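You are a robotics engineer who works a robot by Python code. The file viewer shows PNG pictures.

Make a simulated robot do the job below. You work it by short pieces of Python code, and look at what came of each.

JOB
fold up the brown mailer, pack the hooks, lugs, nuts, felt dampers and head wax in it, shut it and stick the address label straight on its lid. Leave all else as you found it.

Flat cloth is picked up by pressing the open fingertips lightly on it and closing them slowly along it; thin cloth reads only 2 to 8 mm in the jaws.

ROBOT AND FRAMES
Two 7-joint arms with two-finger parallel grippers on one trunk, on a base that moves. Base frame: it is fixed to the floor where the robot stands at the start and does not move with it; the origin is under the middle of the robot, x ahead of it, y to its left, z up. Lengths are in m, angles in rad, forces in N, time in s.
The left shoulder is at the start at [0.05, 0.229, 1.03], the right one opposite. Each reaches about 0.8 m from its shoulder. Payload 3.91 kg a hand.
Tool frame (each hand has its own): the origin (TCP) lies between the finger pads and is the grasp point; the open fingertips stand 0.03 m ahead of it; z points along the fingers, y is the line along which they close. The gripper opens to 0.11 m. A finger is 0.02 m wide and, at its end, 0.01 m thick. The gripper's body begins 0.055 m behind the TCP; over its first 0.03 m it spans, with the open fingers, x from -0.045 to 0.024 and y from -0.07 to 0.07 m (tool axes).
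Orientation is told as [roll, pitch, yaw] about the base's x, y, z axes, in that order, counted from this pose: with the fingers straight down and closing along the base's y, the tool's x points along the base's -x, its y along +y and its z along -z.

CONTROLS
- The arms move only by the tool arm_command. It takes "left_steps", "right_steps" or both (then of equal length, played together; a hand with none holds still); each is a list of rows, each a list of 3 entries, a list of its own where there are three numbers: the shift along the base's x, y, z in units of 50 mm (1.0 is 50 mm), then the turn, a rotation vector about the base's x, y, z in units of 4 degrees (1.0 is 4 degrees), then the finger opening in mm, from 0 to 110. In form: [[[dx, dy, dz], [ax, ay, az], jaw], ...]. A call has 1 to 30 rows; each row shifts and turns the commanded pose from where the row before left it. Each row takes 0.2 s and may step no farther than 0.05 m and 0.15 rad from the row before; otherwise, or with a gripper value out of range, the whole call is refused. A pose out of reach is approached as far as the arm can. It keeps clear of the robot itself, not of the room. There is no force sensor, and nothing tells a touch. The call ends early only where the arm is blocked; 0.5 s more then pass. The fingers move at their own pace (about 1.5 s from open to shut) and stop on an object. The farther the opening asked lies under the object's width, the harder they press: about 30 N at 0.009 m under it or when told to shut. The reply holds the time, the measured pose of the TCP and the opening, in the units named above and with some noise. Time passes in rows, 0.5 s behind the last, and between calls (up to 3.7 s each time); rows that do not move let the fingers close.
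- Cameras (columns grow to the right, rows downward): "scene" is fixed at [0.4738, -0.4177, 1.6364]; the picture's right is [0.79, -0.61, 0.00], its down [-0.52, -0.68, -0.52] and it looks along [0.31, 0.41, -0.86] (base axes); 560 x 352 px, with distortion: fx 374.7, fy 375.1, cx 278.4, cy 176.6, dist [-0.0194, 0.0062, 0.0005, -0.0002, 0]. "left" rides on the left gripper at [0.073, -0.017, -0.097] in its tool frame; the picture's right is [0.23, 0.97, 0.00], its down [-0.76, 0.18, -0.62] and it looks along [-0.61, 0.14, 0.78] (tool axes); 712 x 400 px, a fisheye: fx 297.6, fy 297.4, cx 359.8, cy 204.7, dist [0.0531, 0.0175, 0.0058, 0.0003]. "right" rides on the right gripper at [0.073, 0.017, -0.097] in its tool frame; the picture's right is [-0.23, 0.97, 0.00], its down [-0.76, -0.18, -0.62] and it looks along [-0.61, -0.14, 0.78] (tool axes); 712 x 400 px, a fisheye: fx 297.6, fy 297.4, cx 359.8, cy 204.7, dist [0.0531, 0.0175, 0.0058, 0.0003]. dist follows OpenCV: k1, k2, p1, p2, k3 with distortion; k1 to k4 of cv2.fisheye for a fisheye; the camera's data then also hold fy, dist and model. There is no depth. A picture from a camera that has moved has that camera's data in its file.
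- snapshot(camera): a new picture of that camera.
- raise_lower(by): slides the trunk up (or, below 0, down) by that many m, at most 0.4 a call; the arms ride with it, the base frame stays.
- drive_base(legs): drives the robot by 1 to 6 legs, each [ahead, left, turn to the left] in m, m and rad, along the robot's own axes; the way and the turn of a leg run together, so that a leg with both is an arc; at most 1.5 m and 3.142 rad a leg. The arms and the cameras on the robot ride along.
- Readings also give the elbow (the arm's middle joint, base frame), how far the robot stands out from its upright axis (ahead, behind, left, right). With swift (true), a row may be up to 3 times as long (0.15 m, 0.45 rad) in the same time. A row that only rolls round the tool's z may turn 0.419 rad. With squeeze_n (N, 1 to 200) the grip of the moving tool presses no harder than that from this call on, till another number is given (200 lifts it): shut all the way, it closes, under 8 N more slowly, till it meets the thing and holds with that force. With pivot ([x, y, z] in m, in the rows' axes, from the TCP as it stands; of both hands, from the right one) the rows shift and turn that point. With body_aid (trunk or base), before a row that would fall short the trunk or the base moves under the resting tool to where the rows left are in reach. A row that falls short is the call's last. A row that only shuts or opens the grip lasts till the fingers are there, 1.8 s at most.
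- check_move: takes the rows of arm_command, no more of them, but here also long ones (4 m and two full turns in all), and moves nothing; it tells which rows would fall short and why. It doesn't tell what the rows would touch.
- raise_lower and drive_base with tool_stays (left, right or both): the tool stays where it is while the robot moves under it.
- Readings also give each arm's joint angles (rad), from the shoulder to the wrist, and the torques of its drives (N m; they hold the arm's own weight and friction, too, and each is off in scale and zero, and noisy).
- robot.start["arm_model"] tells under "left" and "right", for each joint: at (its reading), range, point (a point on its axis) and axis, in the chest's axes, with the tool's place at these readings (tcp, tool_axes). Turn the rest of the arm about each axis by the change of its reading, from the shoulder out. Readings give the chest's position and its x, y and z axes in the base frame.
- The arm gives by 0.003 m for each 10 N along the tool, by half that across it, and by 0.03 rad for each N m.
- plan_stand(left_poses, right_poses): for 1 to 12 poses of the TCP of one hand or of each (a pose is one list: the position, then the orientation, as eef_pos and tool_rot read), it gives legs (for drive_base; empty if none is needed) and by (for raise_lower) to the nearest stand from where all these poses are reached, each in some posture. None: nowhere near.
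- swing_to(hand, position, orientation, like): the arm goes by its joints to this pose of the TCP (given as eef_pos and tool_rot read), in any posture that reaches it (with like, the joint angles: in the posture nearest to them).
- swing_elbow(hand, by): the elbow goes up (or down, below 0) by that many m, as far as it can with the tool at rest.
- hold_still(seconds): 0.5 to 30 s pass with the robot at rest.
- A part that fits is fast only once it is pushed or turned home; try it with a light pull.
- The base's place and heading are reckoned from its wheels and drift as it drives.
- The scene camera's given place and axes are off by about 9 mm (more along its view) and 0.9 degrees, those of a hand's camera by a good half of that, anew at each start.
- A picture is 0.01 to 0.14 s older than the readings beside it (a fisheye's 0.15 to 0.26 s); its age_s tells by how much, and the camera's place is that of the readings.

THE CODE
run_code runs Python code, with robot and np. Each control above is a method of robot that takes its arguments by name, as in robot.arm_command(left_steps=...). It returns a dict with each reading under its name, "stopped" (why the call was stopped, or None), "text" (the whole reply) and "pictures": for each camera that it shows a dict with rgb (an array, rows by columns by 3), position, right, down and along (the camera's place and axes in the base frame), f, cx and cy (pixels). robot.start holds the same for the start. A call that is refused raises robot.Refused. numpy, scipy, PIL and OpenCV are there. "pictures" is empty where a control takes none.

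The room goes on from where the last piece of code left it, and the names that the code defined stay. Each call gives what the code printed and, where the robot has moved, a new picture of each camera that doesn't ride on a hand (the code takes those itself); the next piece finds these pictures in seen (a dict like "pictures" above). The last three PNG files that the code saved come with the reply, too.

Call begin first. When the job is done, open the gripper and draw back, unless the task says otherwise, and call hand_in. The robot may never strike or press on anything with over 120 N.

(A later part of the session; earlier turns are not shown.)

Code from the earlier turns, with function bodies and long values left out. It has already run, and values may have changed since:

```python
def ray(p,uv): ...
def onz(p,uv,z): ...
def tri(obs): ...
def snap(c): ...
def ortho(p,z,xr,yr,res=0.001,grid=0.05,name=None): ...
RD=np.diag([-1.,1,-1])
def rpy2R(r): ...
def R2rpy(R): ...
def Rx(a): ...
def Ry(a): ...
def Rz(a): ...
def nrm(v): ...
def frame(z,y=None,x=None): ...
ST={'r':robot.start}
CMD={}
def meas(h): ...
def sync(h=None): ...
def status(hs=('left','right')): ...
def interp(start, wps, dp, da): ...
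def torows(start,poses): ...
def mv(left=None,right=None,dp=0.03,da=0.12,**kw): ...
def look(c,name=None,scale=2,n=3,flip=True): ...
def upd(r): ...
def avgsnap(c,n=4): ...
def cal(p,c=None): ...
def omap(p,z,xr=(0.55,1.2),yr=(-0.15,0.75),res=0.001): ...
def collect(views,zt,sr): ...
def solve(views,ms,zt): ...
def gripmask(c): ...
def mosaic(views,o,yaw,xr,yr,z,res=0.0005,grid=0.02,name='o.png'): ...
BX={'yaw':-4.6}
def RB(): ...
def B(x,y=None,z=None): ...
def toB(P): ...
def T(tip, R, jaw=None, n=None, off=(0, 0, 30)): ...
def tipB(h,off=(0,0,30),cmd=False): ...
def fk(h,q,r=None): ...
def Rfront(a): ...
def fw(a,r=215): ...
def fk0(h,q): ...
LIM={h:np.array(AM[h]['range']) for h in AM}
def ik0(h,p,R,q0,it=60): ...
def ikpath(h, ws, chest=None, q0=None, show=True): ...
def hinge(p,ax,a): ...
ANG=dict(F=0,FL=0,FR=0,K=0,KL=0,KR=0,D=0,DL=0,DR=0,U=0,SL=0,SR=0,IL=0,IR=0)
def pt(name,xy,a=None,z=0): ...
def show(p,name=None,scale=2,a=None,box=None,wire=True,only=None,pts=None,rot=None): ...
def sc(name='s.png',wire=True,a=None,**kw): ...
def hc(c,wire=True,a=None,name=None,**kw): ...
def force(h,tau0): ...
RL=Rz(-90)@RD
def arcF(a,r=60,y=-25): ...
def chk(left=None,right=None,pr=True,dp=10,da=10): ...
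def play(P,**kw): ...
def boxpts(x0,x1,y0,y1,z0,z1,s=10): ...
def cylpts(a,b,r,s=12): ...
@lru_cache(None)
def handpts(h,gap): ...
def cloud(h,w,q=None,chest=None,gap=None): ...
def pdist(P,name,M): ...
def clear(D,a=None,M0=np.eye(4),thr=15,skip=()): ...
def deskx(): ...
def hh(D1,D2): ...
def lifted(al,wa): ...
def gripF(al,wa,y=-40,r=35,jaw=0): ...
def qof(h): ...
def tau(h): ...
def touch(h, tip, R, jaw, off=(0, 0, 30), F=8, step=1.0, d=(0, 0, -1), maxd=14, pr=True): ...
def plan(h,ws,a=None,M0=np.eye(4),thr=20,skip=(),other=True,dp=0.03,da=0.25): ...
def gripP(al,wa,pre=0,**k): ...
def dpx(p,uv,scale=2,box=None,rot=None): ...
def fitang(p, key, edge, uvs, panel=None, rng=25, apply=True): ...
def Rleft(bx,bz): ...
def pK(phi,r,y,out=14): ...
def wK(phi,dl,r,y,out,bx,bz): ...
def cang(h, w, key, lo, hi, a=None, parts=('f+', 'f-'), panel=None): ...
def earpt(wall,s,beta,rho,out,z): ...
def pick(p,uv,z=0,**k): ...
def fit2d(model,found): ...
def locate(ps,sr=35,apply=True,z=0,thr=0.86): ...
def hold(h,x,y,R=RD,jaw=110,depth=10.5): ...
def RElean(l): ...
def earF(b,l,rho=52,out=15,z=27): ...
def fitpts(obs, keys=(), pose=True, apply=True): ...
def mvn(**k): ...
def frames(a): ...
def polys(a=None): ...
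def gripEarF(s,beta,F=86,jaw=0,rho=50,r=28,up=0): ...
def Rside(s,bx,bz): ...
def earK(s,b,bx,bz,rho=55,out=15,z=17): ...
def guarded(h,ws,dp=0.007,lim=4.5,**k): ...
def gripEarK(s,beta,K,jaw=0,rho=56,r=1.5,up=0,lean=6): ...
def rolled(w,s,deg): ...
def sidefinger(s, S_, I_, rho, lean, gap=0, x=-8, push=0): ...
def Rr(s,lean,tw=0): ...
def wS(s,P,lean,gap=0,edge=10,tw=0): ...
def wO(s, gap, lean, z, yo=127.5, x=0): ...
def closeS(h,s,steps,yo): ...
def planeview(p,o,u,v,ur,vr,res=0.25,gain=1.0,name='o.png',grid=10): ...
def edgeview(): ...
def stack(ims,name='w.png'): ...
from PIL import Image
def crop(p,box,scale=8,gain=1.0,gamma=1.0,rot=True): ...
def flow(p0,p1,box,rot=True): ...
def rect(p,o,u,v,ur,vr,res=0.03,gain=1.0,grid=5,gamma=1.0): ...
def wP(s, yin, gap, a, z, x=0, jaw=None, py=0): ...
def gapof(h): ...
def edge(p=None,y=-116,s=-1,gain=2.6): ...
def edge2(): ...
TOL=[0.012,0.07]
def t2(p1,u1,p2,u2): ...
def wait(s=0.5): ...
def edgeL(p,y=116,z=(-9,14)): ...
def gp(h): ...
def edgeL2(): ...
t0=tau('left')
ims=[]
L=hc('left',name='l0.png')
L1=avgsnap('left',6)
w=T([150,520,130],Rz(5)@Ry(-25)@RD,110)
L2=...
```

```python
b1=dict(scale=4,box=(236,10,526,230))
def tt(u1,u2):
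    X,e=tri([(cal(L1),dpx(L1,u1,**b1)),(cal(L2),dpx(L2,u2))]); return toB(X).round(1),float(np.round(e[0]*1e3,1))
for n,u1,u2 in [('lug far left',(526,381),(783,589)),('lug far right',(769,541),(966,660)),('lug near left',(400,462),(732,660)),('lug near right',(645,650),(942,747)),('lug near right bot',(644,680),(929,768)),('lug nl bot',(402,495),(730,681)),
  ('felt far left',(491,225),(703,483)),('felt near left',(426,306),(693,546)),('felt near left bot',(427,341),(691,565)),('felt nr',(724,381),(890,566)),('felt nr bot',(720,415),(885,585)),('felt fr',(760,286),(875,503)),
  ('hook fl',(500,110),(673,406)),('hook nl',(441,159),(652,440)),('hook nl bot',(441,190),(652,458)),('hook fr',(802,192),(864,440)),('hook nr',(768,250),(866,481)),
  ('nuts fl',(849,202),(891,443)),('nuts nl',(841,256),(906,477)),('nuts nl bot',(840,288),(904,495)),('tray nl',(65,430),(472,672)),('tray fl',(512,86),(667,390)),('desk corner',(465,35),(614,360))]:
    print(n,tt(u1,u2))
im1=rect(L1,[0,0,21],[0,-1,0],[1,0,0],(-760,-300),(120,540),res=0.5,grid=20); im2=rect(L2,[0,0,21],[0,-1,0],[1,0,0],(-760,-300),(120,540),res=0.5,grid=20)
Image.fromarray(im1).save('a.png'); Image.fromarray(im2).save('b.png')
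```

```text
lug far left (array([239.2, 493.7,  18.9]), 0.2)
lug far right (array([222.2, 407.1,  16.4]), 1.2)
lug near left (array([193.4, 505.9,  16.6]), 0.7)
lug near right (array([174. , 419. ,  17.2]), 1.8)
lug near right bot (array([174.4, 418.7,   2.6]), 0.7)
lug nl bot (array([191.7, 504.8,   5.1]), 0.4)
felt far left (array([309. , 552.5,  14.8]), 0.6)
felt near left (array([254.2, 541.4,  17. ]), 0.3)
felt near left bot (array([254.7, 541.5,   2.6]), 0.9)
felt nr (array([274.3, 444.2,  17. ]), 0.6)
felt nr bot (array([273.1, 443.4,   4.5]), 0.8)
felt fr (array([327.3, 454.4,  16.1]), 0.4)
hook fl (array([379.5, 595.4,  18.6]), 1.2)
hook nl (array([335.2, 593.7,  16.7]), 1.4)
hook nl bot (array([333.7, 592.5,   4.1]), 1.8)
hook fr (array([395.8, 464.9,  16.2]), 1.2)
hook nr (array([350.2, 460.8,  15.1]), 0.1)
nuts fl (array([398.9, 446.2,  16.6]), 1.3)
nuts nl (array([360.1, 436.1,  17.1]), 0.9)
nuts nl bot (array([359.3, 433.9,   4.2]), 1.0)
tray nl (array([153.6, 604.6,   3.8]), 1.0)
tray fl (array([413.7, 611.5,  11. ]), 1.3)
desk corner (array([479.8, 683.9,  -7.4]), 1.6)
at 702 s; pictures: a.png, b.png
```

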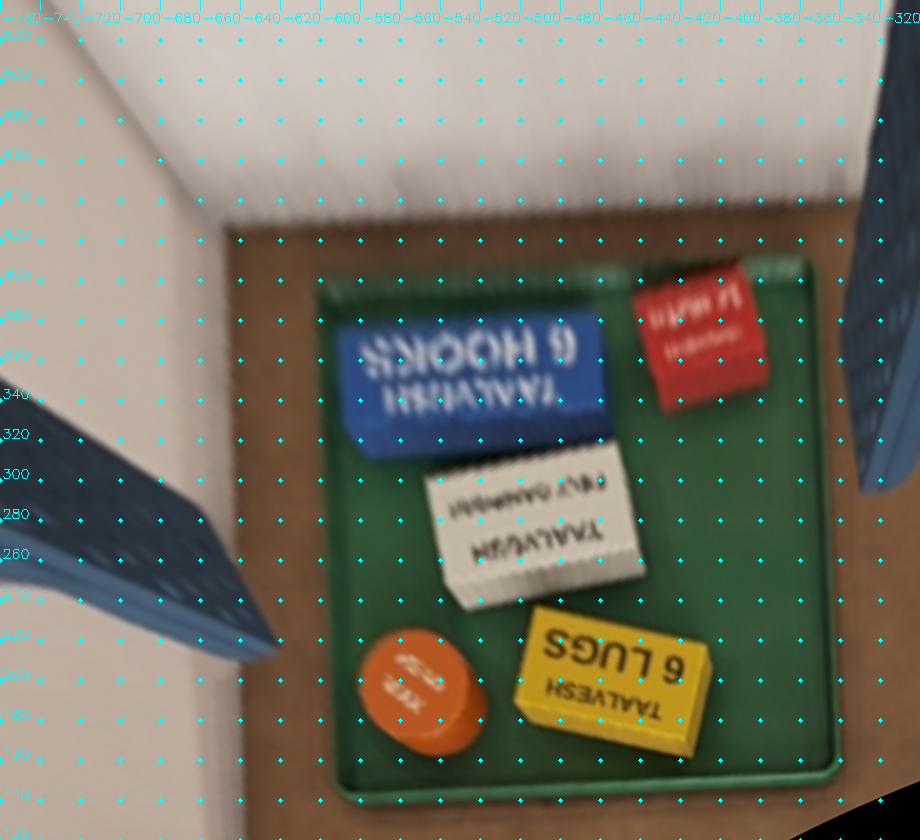

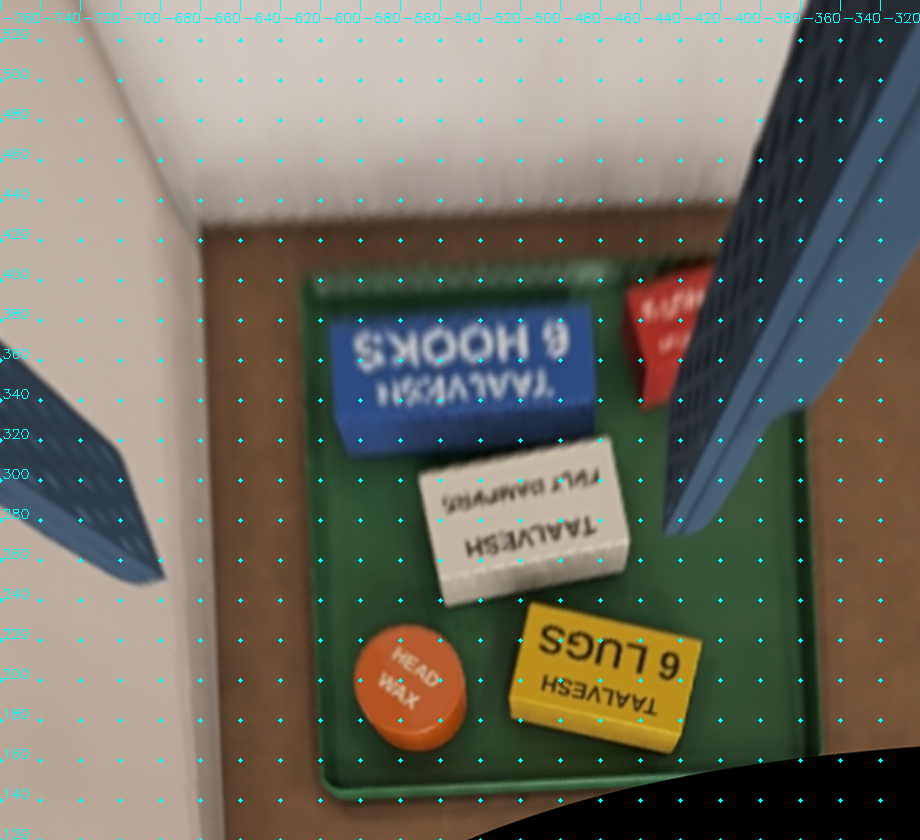

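```python
r=ST['r']; print(r['text'])
# room corner line
def az(p,uv,**k):
    o,d=cal(p)['position'],ray(cal(p),dpx(p,uv,**k)); 
    if isinstance(d,tuple): d=d[1]
    return toB(o),RB().T@np.array(d)
o1,d1=az(L1,(456,10),**b1); o2,d2=az(L2,(609,330))
A=np.array([d1[:2],-d2[:2]]).T; t=np.linalg.solve(A,(o2-o1)[:2]); print('room corner',o1+d1*t[0],B(*(o1+d1*t[0])))
print('desk left edge',pick(L2,[(215,798),(400,570),(614,362)],z=-3).round())
print('wall foot',[onz(cal(L),dpx(L,u),0.0).round(3) for u in [(388,718),(362,798)]])
```

```text
time_s: 702.2
left_eef_pos: [0.8989, 0.81, 0.9209]
left_tool_rot: [0.001, -0.436, -0.019]
left_finger_gap: 0.1101
left_joint angles: [1.211, 1.244, -1.283, 1.36, 1.391, -1.066, 0.187]
left_joint torques: [10.8, 3.98, 6.53, 0.99, -0.07, 0.36, 0.08]
left_elbow: [0.5216, 0.8446, 1.1218]
right_eef_pos: [0.6706, 0.1929, 0.9252]
right_tool_rot: [0.003, -0.005, -0.111]
right_finger_gap: 0.0442
right_joint angles: [1.869, 0.627, -2.042, 2.122, -1.515, 1.196, -1.684]
right_joint torques: [7.3, -1.29, 6.53, -0.76, 0.02, -0.01, 0.01]
right_elbow: [0.5893, -0.0754, 1.2238]
trunk travel left (down, up): [-0.373, 0.13]
robot x, y, heading: [0.3193, 0.3421, -0.077]
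stands out: [0.567, 0.295, 0.581, 0.465]
chest position: [0.3177, 0.3432, 1.1542]
chest axes: [[0.9968, -0.0803, 0.0], [0.0803, 0.9968, 0.0], [0.0, 0.0, 1.0]]
room corner [478.1167 688.8891   4.479 ] [1.2558 0.94   0.7685]
desk left edge [[ 58. 663.  -3.]
 [194. 677.  -3.]
 [471. 680.  -3.]]
wall foot [array([0.583, 0.984, 0.   ]), array([0.437, 0.998, 0.   ])]
at 702 s; pictures: none, as the robot has not moved
```

```python
ITEMS={'lugs':dict(c=[207,456],a=-12.3,w=49,l=90),'felt':dict(c=[291,498],a=11.6,w=55,l=100),'hooks':dict(c=[365,529],a=6.8,w=45,l=133),'nuts':dict(c=[385,414],a=14,w=40,l=55),'wax':dict(c=[203,577],a=0,w=54,l=54)}
def wallgap(P): # base pts -> distance to left wall
    P=np.atleast_2d(P); return (0.94+0.068*(1.256-P[:,0])-P[:,1])
def ikat(h,w,base,hd,cz,q0):
    C=Rz(hd); c0=np.array([base[0],base[1],cz]); q,e,mg,pts=ik0(h,C.T@(w[0]-c0),C.T@w[1],q0,it=80); return q,e,mg,c0+pts@C.T
q0=np.array([1.0,1.0,-1.2,1.2,1.3,-1.2,0.2])
for hd in [-45,-60,-75,-90]:
  for by in [0.55,0.62]:
    for cz in [1.03,1.12]:
        bx=0.61+0.0787*(by-0.31)-0.297
        out=[]
        for n,it in ITEMS.items():
            w=T(it['c']+[4],Rz(it['a'])@RL); q,e,mg,P=ikat('left',w,(bx,by),hd,cz,q0)
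            out.append('%s e%.0f m%.2f r%.0f w%.0f'%(n[0],e*1e3,mg,np.linalg.norm(P[5]-P[1])*1e3,wallgap(P[3])[0]*1e3))
        for nm,w in [('RD',T([15,-45,4],RD)),('RL',T([0,0,22],RL)),('up',T([0,100,150],RD))]:
            q,e,mg,P=ikat('left',w,(bx,by),hd,cz,np.array([1.1,0.5,-1.5,1.8,1.2,-1.3,1.0])); out.append('%s e%.0f m%.2f'%(nm,e*1e3,mg))
        print(hd,by,cz,' | '.join(out))
```

```text
-45 0.55 1.03 l e0 m0.71 r438 w63 | f e0 m0.55 r530 w99 | h e0 m0.26 r609 w210 | n e0 m0.38 r605 w249 | w e0 m0.66 r479 w45 | RD e0 m0.57 | RL e0 m0.56 | up e0 m0.43
-45 0.55 1.12 l e0 m0.91 r455 w78 | f e0 m0.77 r544 w114 | h e15 m0.30 r608 w211 | n e9 m0.00 r611 w308 | w e0 m0.79 r495 w61 | RD e0 m0.61 | RL e0 m0.61 | up e0 m0.37
-45 0.62 1.03 l e0 m0.59 r428 w15 | f e0 m0.52 r516 w49 | h e0 m0.49 r594 w127 | n e0 m0.41 r604 w209 | w e0 m0.72 r452 w-16 | RD e0 m0.55 | RL e0 m0.56 | up e0 m0.47
-45 0.62 1.12 l e0 m0.82 r446 w28 | f e0 m0.73 r531 w63 | h e0 m0.32 r607 w164 | n e6 m0.00 r611 w272 | w e0 m0.84 r469 w-1 | RD e0 m0.55 | RL e0 m0.61 | up e0 m0.54
-60 0.55 1.03 l e0 m0.40 r424 w105 | f e0 m0.62 r517 w133 | h e0 m0.52 r597 w201 | n e0 m0.53 r582 w226 | w e0 m0.31 r480 w85 | RD e0 m0.55 | RL e0 m0.45 | up e0 m0.22
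-60 0.55 1.12 l e0 m0.57 r442 w136 | f e0 m0.76 r532 w158 | h e0 m0.20 r610 w244 | n e0 m0.56 r595 w250 | w e0 m0.45 r496 w97 | RD e0 m0.60 | RL e0 m0.52 | up e0 m0.15
-60 0.62 1.03 l e0 m0.50 r405 w53 | f e0 m0.67 r496 w78 | h e0 m0.61 r576 w128 | n e0 m0.51 r574 w178 | w e0 m0.35 r444 w25 | RD e0 m0.55 | RL e0 m0.55 | up e0 m0.39
-60 0.62 1.12 l e0 m0.65 r424 w85 | f e0 m0.80 r512 w102 | h e0 m0.64 r589 w151 | n e0 m0.66 r587 w199 | w e0 m0.52 r462 w50 | RD e0 m0.61 | RL e0 m0.61 | up e0 m0.36
-75 0.55 1.03 l e0 m0.10 r435 w178 | f e0 m0.29 r528 w173 | h e0 m0.32 r608 w258 | n e0 m0.64 r580 w260 | w e0 m0.06 r504 w152 | RD e0 m0.41 | RL e0 m0.23 | up e0 m0.04
-75 0.55 1.12 l e0 m0.27 r452 w181 | f e0 m0.33 r543 w177 | h e11 m0.00 r611 w304 | n e0 m0.29 r593 w309 | w e0 m0.12 r519 w143 | RD e0 m0.50 | RL e0 m0.30 | up e19 m0.00
-75 0.62 1.03 l e0 m0.16 r406 w113 | f e0 m0.34 r499 w115 | h e0 m0.60 r579 w165 | n e0 m0.69 r565 w207 | w e0 m0.08 r461 w99 | RD e0 m0.53 | RL e0 m0.46 | up e0 m0.21
-75 0.62 1.12 l e0 m0.37 r425 w144 | f e0 m0.45 r514 w130 | h e0 m0.47 r592 w186 | n e0 m0.57 r578 w244 | w e0 m0.20 r478 w91 | RD e0 m0.61 | RL e0 m0.53 | up e0 m0.14
-90 0.55 1.03 l e21 m0.00 r467 w272 | f e0 m0.06 r560 w237 | h e30 m0.30 r608 w301 | n e0 m0.44 r600 w323 | w e46 m0.00 r544 w238 | RD e0 m0.22 | RL e0 m0.05 | up e28 m0.00
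-90 0.55 1.12 l e0 m0.02 r484 w239 | f e0 m0.08 r573 w243 | h e34 m0.08 r611 w329 | n e2 m0.10 r611 w378 | w e38 m0.00 r559 w223 | RD e0 m0.31 | RL e0 m0.14 | up e74 m0.00
-90 0.62 1.03 l e8 m0.00 r431 w216 | f e0 m0.08 r524 w179 | h e0 m0.39 r604 w241 | n e0 m0.43 r578 w248 | w e29 m0.00 r498 w188 | RD e0 m0.44 | RL e0 m0.25 | up e0 m0.06
-90 0.62 1.12 l e0 m0.11 r449 w195 | f e0 m0.12 r539 w175 | h e6 m0.00 r611 w298 | n e0 m0.42 r591 w271 | w e11 m0.00 r514 w159 | RD e0 m0.53 | RL e0 m0.33 | up e9 m0.00
at 702 s; pictures: none, as the robot has not moved
```

```python
def basepose(): return np.array(ST['r']['robot x, y, heading'],float)
def legto(x,y,hd,p0=None):
    p=basepose() if p0 is None else p0; th=np.radians(hd)-p[2]; d=Rz(np.degrees(p[2]))[:2,:2].T@(np.array([x,y])-p[:2])
    V=np.eye(2) if abs(th)<1e-4 else np.array([[np.sin(th),-(1-np.cos(th))],[1-np.cos(th),np.sin(th)]])/th
    return [*map(float,np.linalg.solve(V,d)),float(th)]
def sweep(legs,n=5,hands=('left','right')):
    p0=basepose(); p=p0.copy(); Ds={h:cloud(h,CMD[h],qof(h)) for h in hands}
    for lg in legs:
        for i in range(1,n+1):
            th=lg[2]*i/n; V=np.eye(2) if abs(th)<1e-4 else np.array([[np.sin(th),-(1-np.cos(th))],[1-np.cos(th),np.sin(th)]])/th
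            q=np.r_[p[:2]+Rz(np.degrees(p[2]))[:2,:2]@V@np.array(lg[:2])*i/n,p[2]+th]; Rr_=Rz(np.degrees(q[2]-p0[2])); out=[]
            for h,D in Ds.items():
                W={k:(B(v)-np.r_[p0[:2],0])@Rr_.T+np.r_[q[:2],0] for k,v in D.items()}
                out.append((h[0],clear({k:toB(v) for k,v in W.items()},thr=35),int(min(wallgap(v).min() for v in W.values())*1e3)))
            print(q.round(3),out)
        p=q
p=basepose(); l1=[-0.05,0,0]; p1=np.r_[p[:2]-0.05*np.array([np.cos(p[2]),np.sin(p[2])]),p[2]]
l2=legto(0.275,0.45,-30,p1); print(l2)
sweep([l1,l2],4)
```

```text
[-0.025689327280142216, 0.10188404812572872, -0.4465987755982988]
[ 0.307  0.343 -0.077] [('l', {}, 78), ('r', {}, 717)]
[ 0.294  0.344 -0.077] [('l', {}, 78), ('r', {}, 717)]
[ 0.282  0.345 -0.077] [('l', {}, 78), ('r', {}, 717)]
[ 0.269  0.346 -0.077] [('l', {}, 78), ('r', {}, 717)]
[ 0.266  0.372 -0.189] [('l', {}, 94), ('r', {}, 728)]
[ 0.266  0.398 -0.3  ] [('l', {}, 96), ('r', {}, 739)]
[ 0.269  0.424 -0.412] [('l', {}, 105), ('r', {}, 747)]
[ 0.275  0.45  -0.524] [('l', {}, 119), ('r', {}, 749)]
at 702 s; pictures: none, as the robot has not moved
```

```python
r=upd(robot.drive_base(legs=[l1,l2])); print(r['stopped'],r['robot x, y, heading'],r['stands out']); status()
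print([l for l in r['text'].split('\n') if ':' not in l[:32]])
L=hc('left',wire=False); R=hc('right')
```

```text
None [0.2733, 0.4544, -0.544] [0.567, 0.295, 0.581, 0.465]
left pos [0.9992 0.6101 0.9207] rpy [  0.1 -24.8 -27.6] gap 110.1 err mm [0. 0. 0.] rerr [0. 0. 0.] 
    q [1.211, 1.244, -1.283, 1.36, 1.391, -1.066, 0.188] tau [9.78, 4.01, 6.7, 0.99, 0.04, 0.48, 0.02] elb [0.6787, 0.8128, 1.1185]
right pos [0.5218 0.1601 0.925 ] rpy [  0.2  -0.3 -32.7] gap 44.2 err mm [0. 0. 0.] rerr [0. 0. 0.] 
    q [1.871, 0.627, -2.042, 2.122, -1.515, 1.196, -1.684] tau [7.15, -0.92, 5.97, -1.4, 0.05, 0.04, -0.03] elb [0.3264, -0.043, 1.2212]
t 704.5 stopped None chest [0.2716, 0.4532, 1.1546]
[]
at 705 s; pictures: scene, left.png, right.png
```

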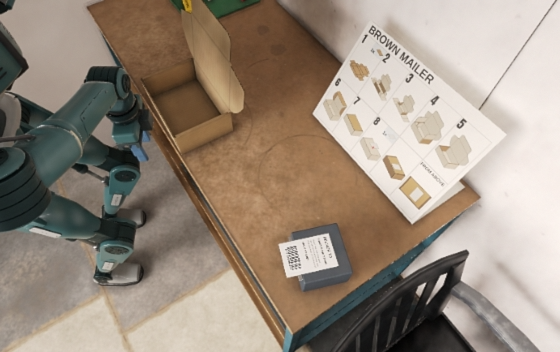

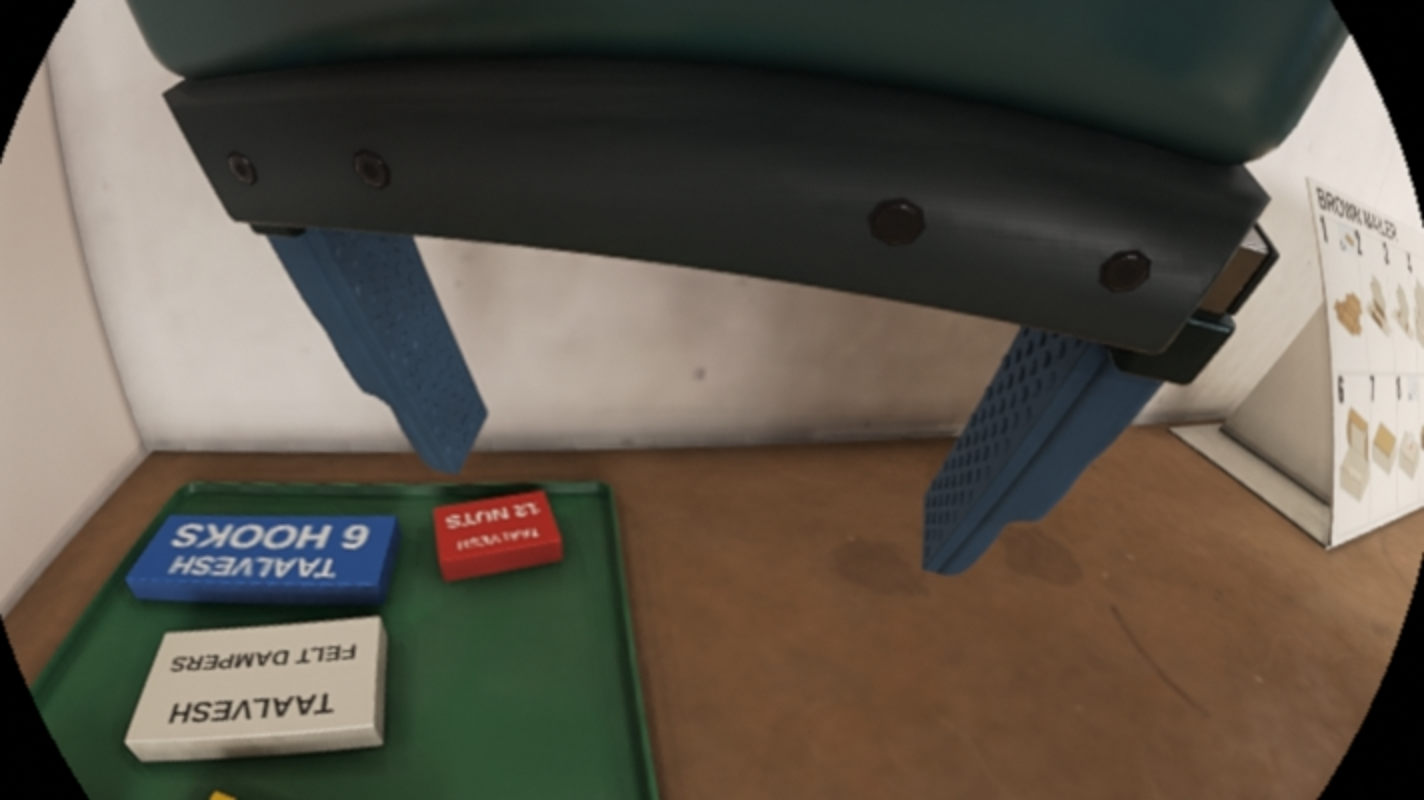

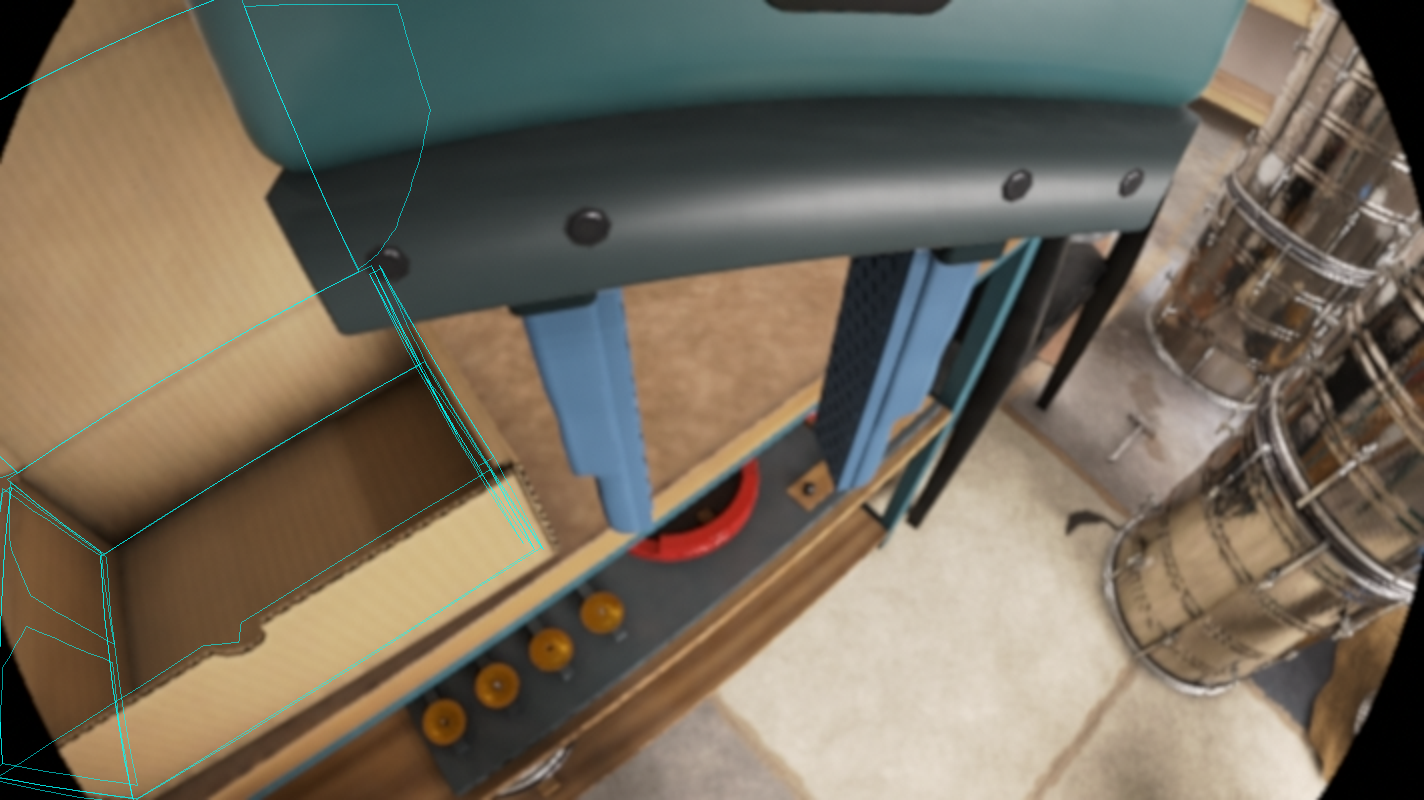

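```python
w=T([270,400,140],Rz(-60)@Ry(-12)@RD,110)
def armcheck(h,ws,dp=0.04,da=0.25):
    if isinstance(ws,tuple): ws=[ws]
    q=qof(h); mn=999
    for w in interp(CMD[h],ws,dp,da):
        q,e,mg,P=ikpath(h,[w],q0=q,show=False)[0]; D=cloud(h,w,q); mn=min(mn,min(wallgap(B(v)).min() for v in D.values())*1e3)
    print('wall gap min',round(mn),'q',q.round(2),'mg %.2f'%mg,'elb',P[3].round(),'r',round(np.linalg.norm(P[5]-P[1])))
    return mn
if plan('left',[w],thr=30) and armcheck('left',w)>50:
    mv(left=w,dp=0.03); status(('left',))
    l2=legto(0.29,0.56,-60); print(l2)
    q,e,mg,P=ikat('left',w,(0.29,0.56),-60,1.15,qof('left')); print(q.round(2),e,mg,P[3].round(3),wallgap(P[3]))
    sweep([l2],3,hands=('right',))
```

```text
every row is in reach
wall gap min 129 q [ 1.35  1.11 -1.3   0.83  1.61 -1.43 -0.92] mg 0.58 elb [-53. 462. 361.] r 575
left pos [1.0141 0.6814 0.9357] rpy [ -0.2 -12.3 -66.3] gap 110.1 err mm [-0.4 -0.2  2.4] rerr [-0.3  0.   0. ] 
    q [1.314, 1.108, -1.227, 0.841, 1.581, -1.449, -0.913] tau [11.96, 2.32, 5.19, 0.81, 0.29, 0.01, -0.03] elb [0.7032, 0.7764, 1.1214]
t 706.4 stopped None chest [0.2718, 0.4535, 1.1546]
[-0.06427229894182558, 0.08646136972617839, -0.5031975511965976]
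[ 1.18  1.9  -1.46  1.39  1.88 -1.18 -0.68] 2.5438405243138006e-16 0.6607031171585913 [0.735 0.847 1.183] [0.1289]
[ 0.273  0.491 -0.712] [('r', {}, 744)]
[ 0.279  0.526 -0.879] [('r', {}, 732)]
[ 0.29   0.56  -1.047] [('r', {}, 695)]
at 706 s; pictures: scene
```

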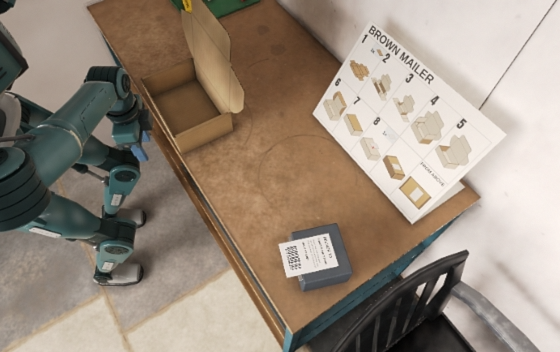

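```python
r=upd(robot.drive_base(legs=[l2],tool_stays='left')); print(r['stopped'],r['robot x, y, heading'],r['stands out']); status()
print([l for l in r['text'].split('\n') if ':' not in l[:32]])
L=hc('left',wire=False); R=hc('right',wire=False)
```

```text
None [0.2889, 0.5551, -1.066] [0.409, 0.295, 0.762, 0.465]
left pos [1.0167 0.6682 0.9337] rpy [  0.1 -12.2 -67.6] gap 110.1 err mm [0. 0. 0.] rerr [0. 0. 0.] 
    q [1.107, 1.906, -1.429, 1.386, 1.918, -1.14, -0.7] tau [1.55, 6.28, 5.94, -1.02, 0.29, 0.13, -0.04] elb [0.7408, 0.8345, 1.1964]
right pos [0.3577 0.182  0.9242] rpy [  0.2  -0.3 -62.6] gap 44.2 err mm [0. 0. 0.] rerr [0. 0. 0.] 
    q [1.869, 0.627, -2.042, 2.122, -1.517, 1.194, -1.684] tau [7.57, -0.66, 6.39, -0.92, 0.05, 0.04, 0.0] elb [0.0886, 0.1001, 1.2247]
t 710.9 stopped None chest [0.2884, 0.5596, 1.1548]
[]
at 711 s; pictures: scene, left.png, right.png
```

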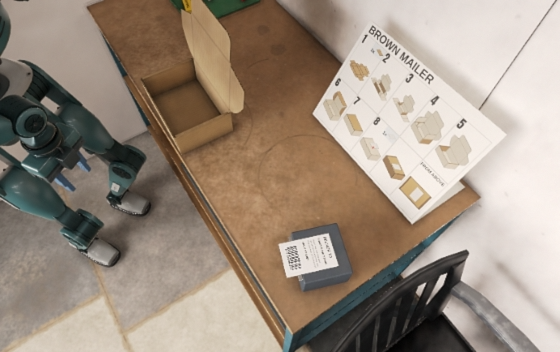

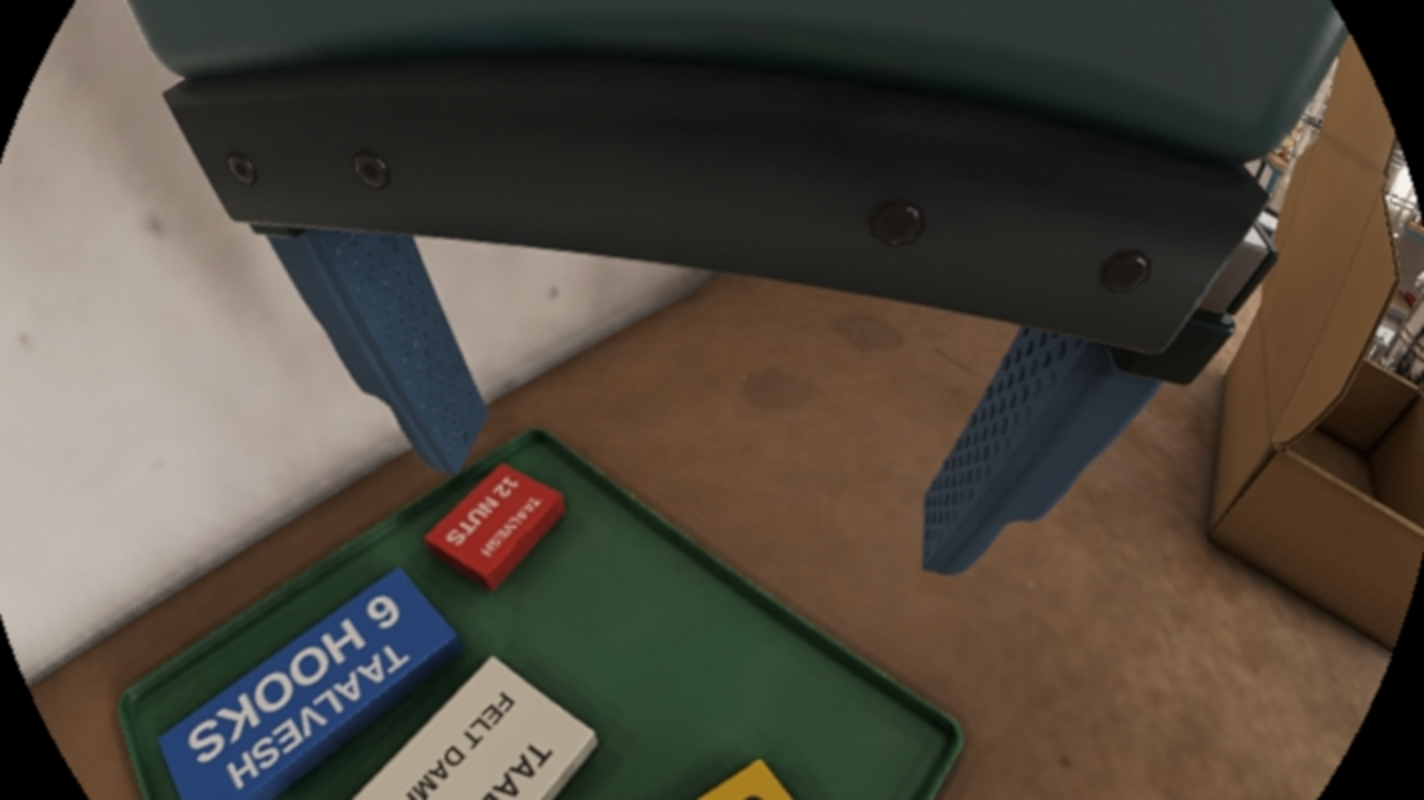

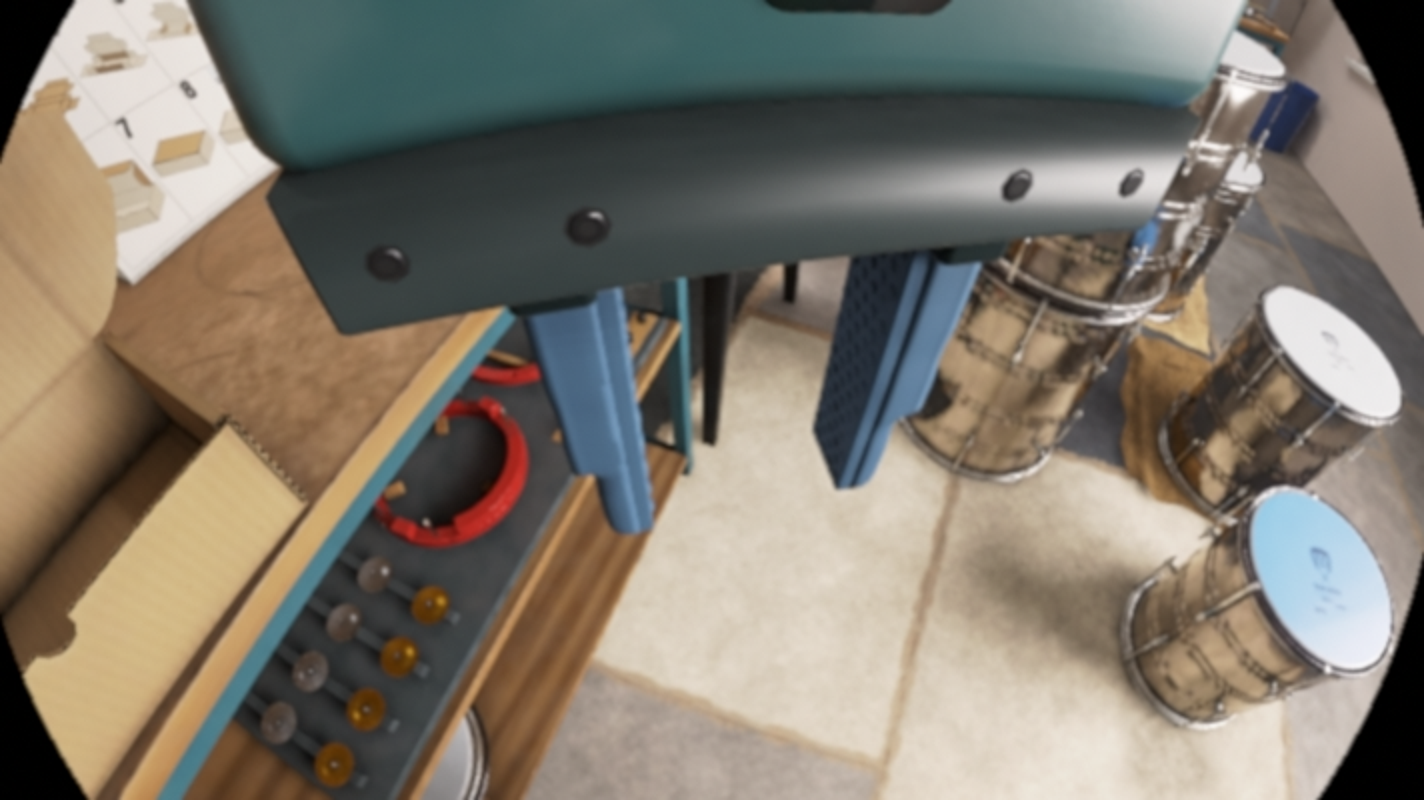

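```python
p=basepose(); l3=legto(p[0]+0.035,p[1]+0.005,np.degrees(p[2])); print(l3)
r=upd(robot.drive_base(legs=[l3],tool_stays='left')); print(r['stopped'],r['robot x, y, heading'],[l for l in r['text'].split('\n') if ':' not in l[:32]])
r=upd(robot.raise_lower(by=-0.07,tool_stays='left')); print(r['stopped']); status()
L=avgsnap('left',6)
im=rect(L,[0,0,17],[0,-1,0],[1,0,0],(-660,-300),(150,470),res=0.33,grid=20); Image.fromarray(im).save('a.png'); show(L,'l.png')
```

```text
[0.012550656350078272, 0.03305270072448299, 0.0]
None [0.3224, 0.5673, -1.07] []
None
left pos [1.0157 0.6699 0.9351] rpy [  0.1 -12.2 -67.6] gap 110.1 err mm [0. 0. 0.] rerr [0. 0. 0.] 
    q [1.094, 2.046, -1.25, 1.573, 1.899, -1.283, -0.585] tau [0.24, 5.52, 6.35, -1.2, 0.19, 0.24, -0.02] elb [0.7448, 0.8649, 1.1488]
right pos [0.3927 0.1866 0.855 ] rpy [  0.2  -0.3 -62.6] gap 44.2 err mm [0. 0. 0.] rerr [0. 0. 0.] 
    q [1.868, 0.627, -2.044, 2.122, -1.518, 1.194, -1.682] tau [6.9, -0.91, 5.8, -1.05, -0.07, -0.12, 0.03] elb [0.1203, 0.1078, 1.1529]
t 714.2 stopped None chest [0.3234, 0.565, 1.0857]
at 714 s; pictures: scene, a.png, l.png
```

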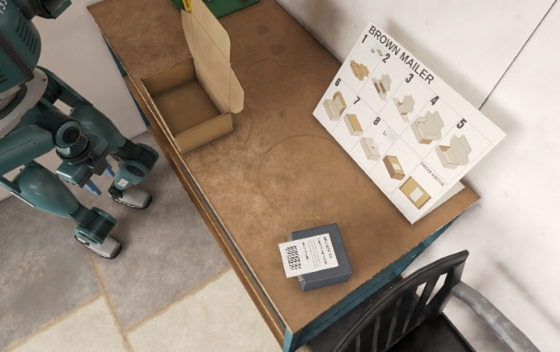

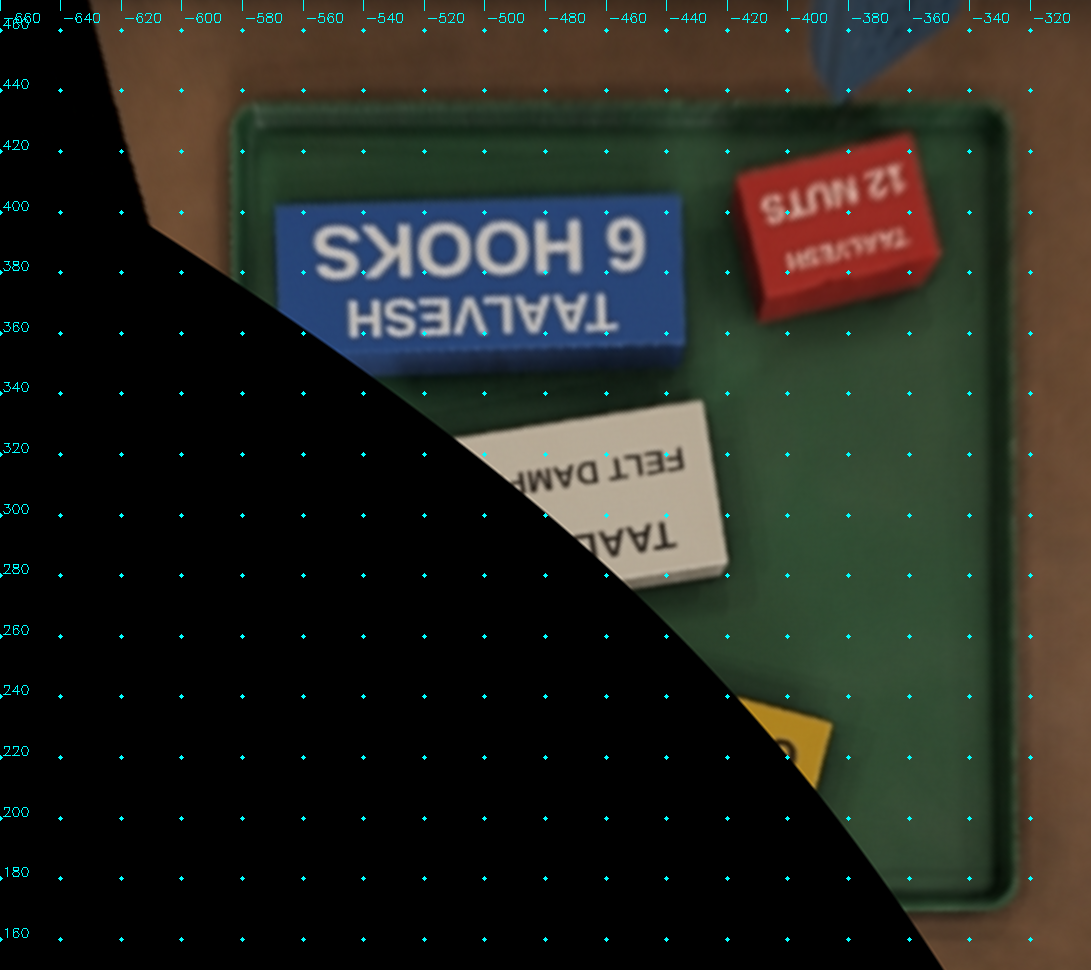

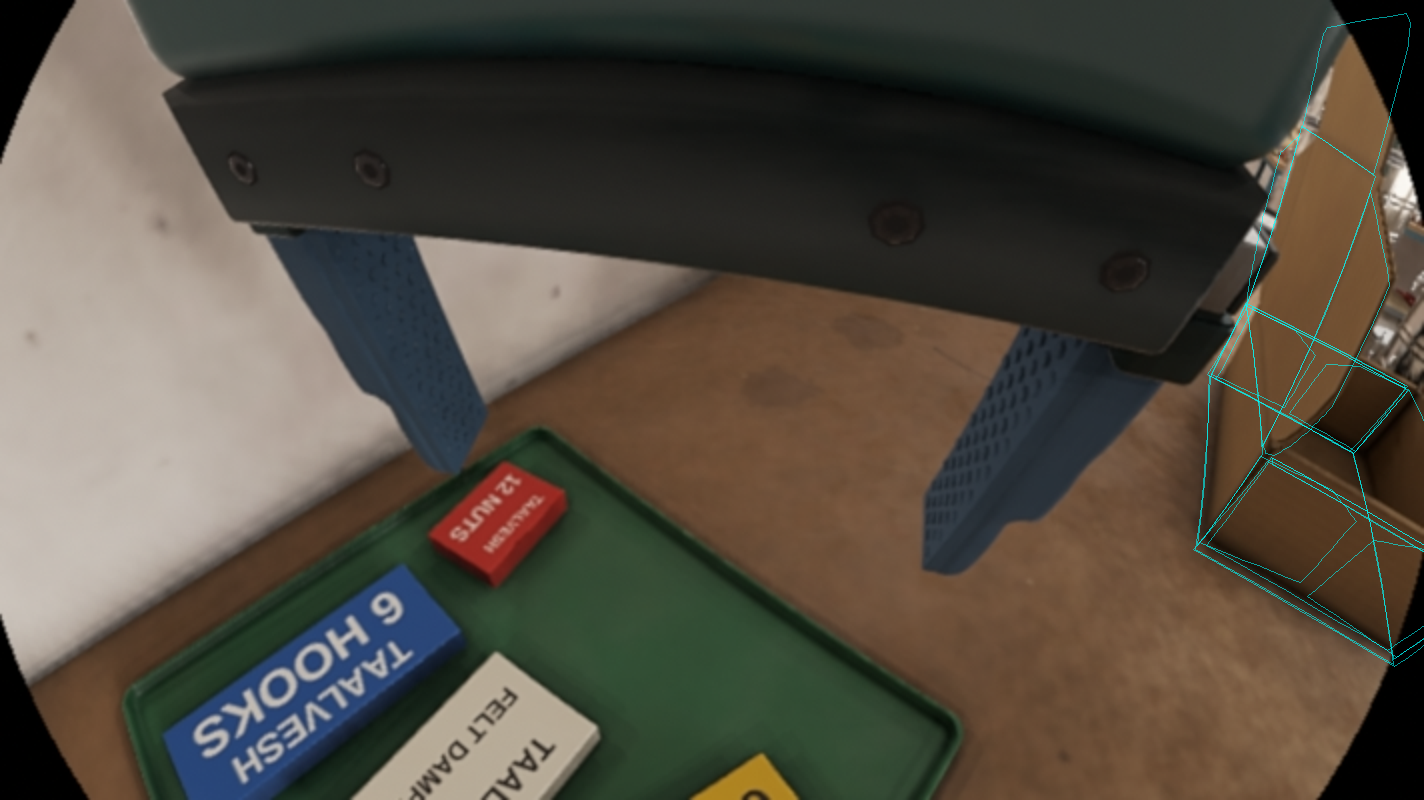

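```python
WB=toB(np.array([[1.256,0.94,0.764],[0.437,0.998,0.764]]))
old=np.array([[398.9,446.2],[327.3,454.4],[274.3,444.2],[222.2,407.1],[395.8,464.9],[350.2,460.8]]); new=np.array([[412,417],[338,428],[283,420],[231,385],[406,435],[356,434]])
th=np.radians(-2.2); Rm=Rz(-2.2)[:2,:2]; t=(new-old@Rm.T).mean(0); print(t,(new-old@Rm.T-t).round(1))
BX['o']=B(t[0],t[1],0); BX['yaw']+=-2.2
WALL=B(WB)
def wallgap(P):
    P=np.atleast_2d(P); d=WALL[1,:2]-WALL[0,:2]; n=np.array([-d[1],d[0]])/np.linalg.norm(d); return (P[:,:2]-WALL[0,:2])@n
print(wallgap(np.array(ST['r']['left_elbow'])))
show(L,'l.png')
r=upd(robot.swing_elbow(hand='left',by=-0.12)); print(r['stopped']); status(('left',)); print(wallgap(np.array(ST['r']['left_elbow'])))
r=upd(robot.swing_elbow(hand='left',by=0.0001)) if False else None
```

```text
[ -7.3394 -13.5087] [[ 3.6 -0. ]
 [ 0.8  0. ]
 [-0.8  0.2]
 [ 0.7  0.2]
 [-0.  -0.9]
 [-4.3  0.5]]
[0.0979]
None
left pos [1.0161 0.6694 0.9352] rpy [  0.1 -12.3 -67.6] gap 110.1 err mm [0. 0. 0.] rerr [0. 0. 0.] 
    q [2.082, 2.004, -1.714, 1.573, 1.468, -1.709, -0.538] tau [-0.03, -7.28, 6.52, 1.69, 0.13, 0.02, 0.03] elb [0.7533, 0.8534, 1.0324]
t 716.0 stopped None chest [0.3236, 0.5649, 1.0859]
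[0.1084]
at 716 s; pictures: scene, l.png
```

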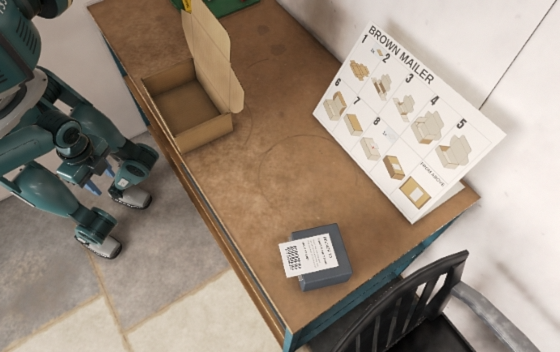

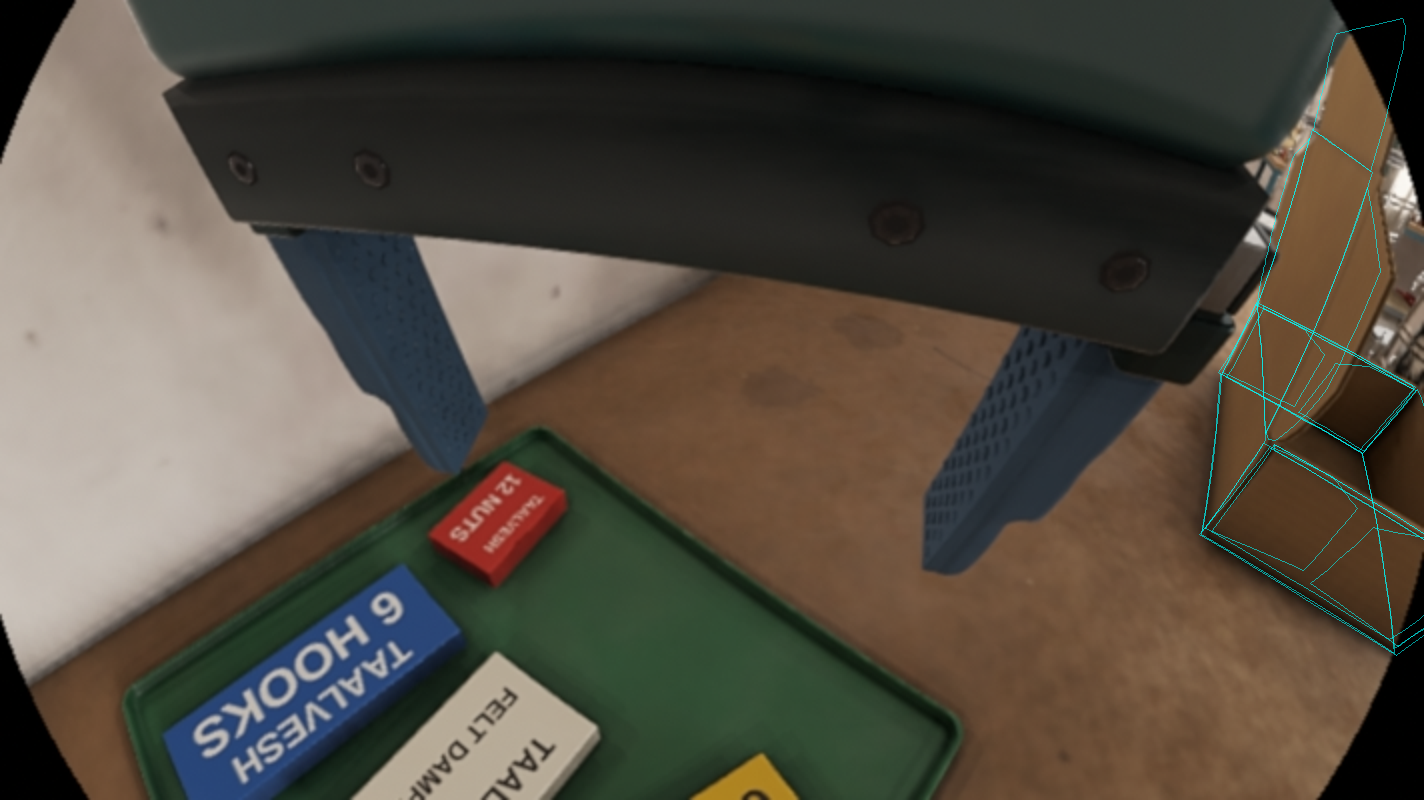

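```python
print(LIM['left'].T.round(2))
r=upd(robot.swing_elbow(hand='left',by=0.23)); print(r['stopped']); status(('left',)); print(wallgap(np.array(ST['r']['left_elbow'])))
it=ITEMS['hooks']; Rg=Rz(4)@RL
ws=[T([365,520,90],Rg,62),T([365,529,4],Rg,62)]
armcheck('left',ws); chk(left=ws)
ws2=ws+[T([340,500,110],Rg,40),T([130,330,130],RL,40),T([-10,250,140],RL,40),T([-20,0,130],RL,40),T([-20,0,5],RL,40)]
armcheck('left',ws2); plan('left',ws2,thr=12)
```

```text
[[-1.15 -0.4  -2.57  0.03 -2.86 -2.01 -3.  ]
 [ 2.97  2.57  2.57  2.51  2.86  2.01  3.  ]]
None
left pos [1.0161 0.6698 0.9351] rpy [  0.2 -12.1 -67.6] gap 110.1 err mm [0. 0. 0.] rerr [0. 0. 0.] 
    q [0.312, 2.243, -1.059, 1.571, 2.513, -0.906, -0.897] tau [2.26, 11.62, 4.0, -3.43, 0.09, 0.05, 0.02] elb [0.7479, 0.7938, 1.2589]
t 719.0 stopped None chest [0.3225, 0.563, 1.084]
[0.1682]
wall gap min 55 q [ 0.84  1.34 -0.93  0.21  1.62 -1.41 -1.77] mg 0.18 elb [ 85. 432. 272.] r 611
every row is in reach
wall gap min 55 q [-1.14  2.55  0.69  1.98  1.7  -0.87  0.54] mg 0.01 elb [ 82. 208. 416.] r 367
8 [365. 529.   4.] ik 0.000 mg 0.18 {'f+:desk': 7, 'f-:desk': 7} 
26 [ 37. 277. 137.] ik 0.000 mg 0.04 {} 
27 [ 13. 263. 138.] ik 0.015 mg 0.00 {} 
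28 [-10. 250. 140.] ik 0.045 mg 0.00 {} 
29 [-11. 222. 139.] ik 0.031 mg 0.00 {} 
30 [-12. 194. 138.] ik 0.012 mg 0.00 {} 
31 [-13. 167. 137.] ik 0.000 mg 0.02 {} 
40 [-20.  -0.  55.] ik 0.000 mg 0.06 {} 
41 [-20.  -0.  30.] ik 0.000 mg 0.04 {} 
42 [-20.  -0.   5.] ik 0.000 mg 0.01 {'f+:floor': 6, 'f+:desk': 8, 'f-:floor': 6, 'f-:desk': 8} 
left hand would fall short: row 5, 6 (row 5: joint 4 at its end (1 is at the shoulder); short by 0.039 m and 0.0 rad; another posture of the arm reaches the last pose; with body_aid the robot looks for a place from which the rows are in reach)
at 719 s; pictures: scene
```

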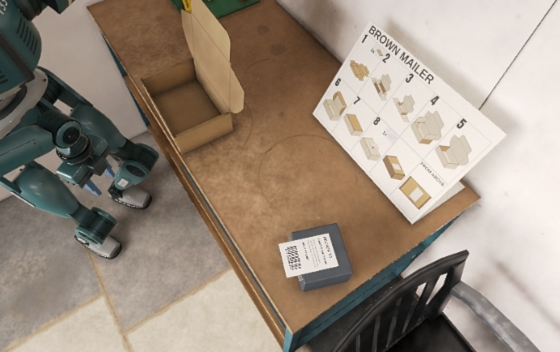

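```python
r=upd(robot.swing_elbow(hand='left',by=-0.07)); status(('left',))
Rg=Rz(4)@Rx(12)@RL
print((Rg[:,2]).round(2))
ws=[T([365,520,75],Rg,62),T([365,529,40],Rg,62)]
armcheck('left',ws+[T([365,529,4],Rg,62)])
if chk(left=ws+[T([365,529,4],Rg,62)]):
    mv(left=ws[0],dp=0.025); wait(); La=avgsnap('left',6); mv(left=ws[1],dp=0.02); wait(); L=avgsnap('left',6); status(('left',))
    def tmap(p,c,z=17,r=90,res=0.22,**k): return rect(p,[0,0,z],[0,-1,0],[1,0,0],(-c[1]-r,-c[1]+r),(c[0]-r*0.75,c[0]+r*0.75),res=res,grid=10,**k)
    Image.fromarray(np.hstack([tmap(La,(365,520),res=0.25),tmap(L,(365,520),res=0.25)])).save('a.png'); show(L,'l.png',wire=False)
```

```text
left pos [1.0147 0.6688 0.935 ] rpy [  0.2 -12.1 -67.6] gap 110.1 err mm [0. 0. 0.] rerr [0. 0. 0.] 
    q [0.819, 2.094, -1.152, 1.569, 2.063, -1.15, -0.648] tau [0.18, 9.13, 6.37, -1.85, 0.26, 0.15, 0.02] elb [0.7421, 0.8507, 1.1871]
t 720.4 stopped None chest [0.3226, 0.5643, 1.0871]
[-0.01  0.21 -0.98]
wall gap min 77 q [ 0.73  1.42 -1.01  0.52  1.53 -1.36 -1.49] mg 0.48 elb [ 76. 453. 284.] r 600
every row is in reach
left pos [1.1358 0.7579 0.8333] rpy [  0.   11.8 -94.7] gap 61.7 err mm [ 1.1 -0.3 -0. ] rerr [-0.2  0.  -0.1] 
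    q [0.66, 1.464, -0.768, 0.588, 1.405, -1.459, -1.475] tau [4.25, 12.9, 3.71, -0.27, -0.15, -0.09, -0.01] elb [0.836, 0.7434, 1.0567]
t 724.1 stopped None chest [0.3226, 0.5645, 1.0871]
at 724 s; pictures: scene, a.png, l.png
```

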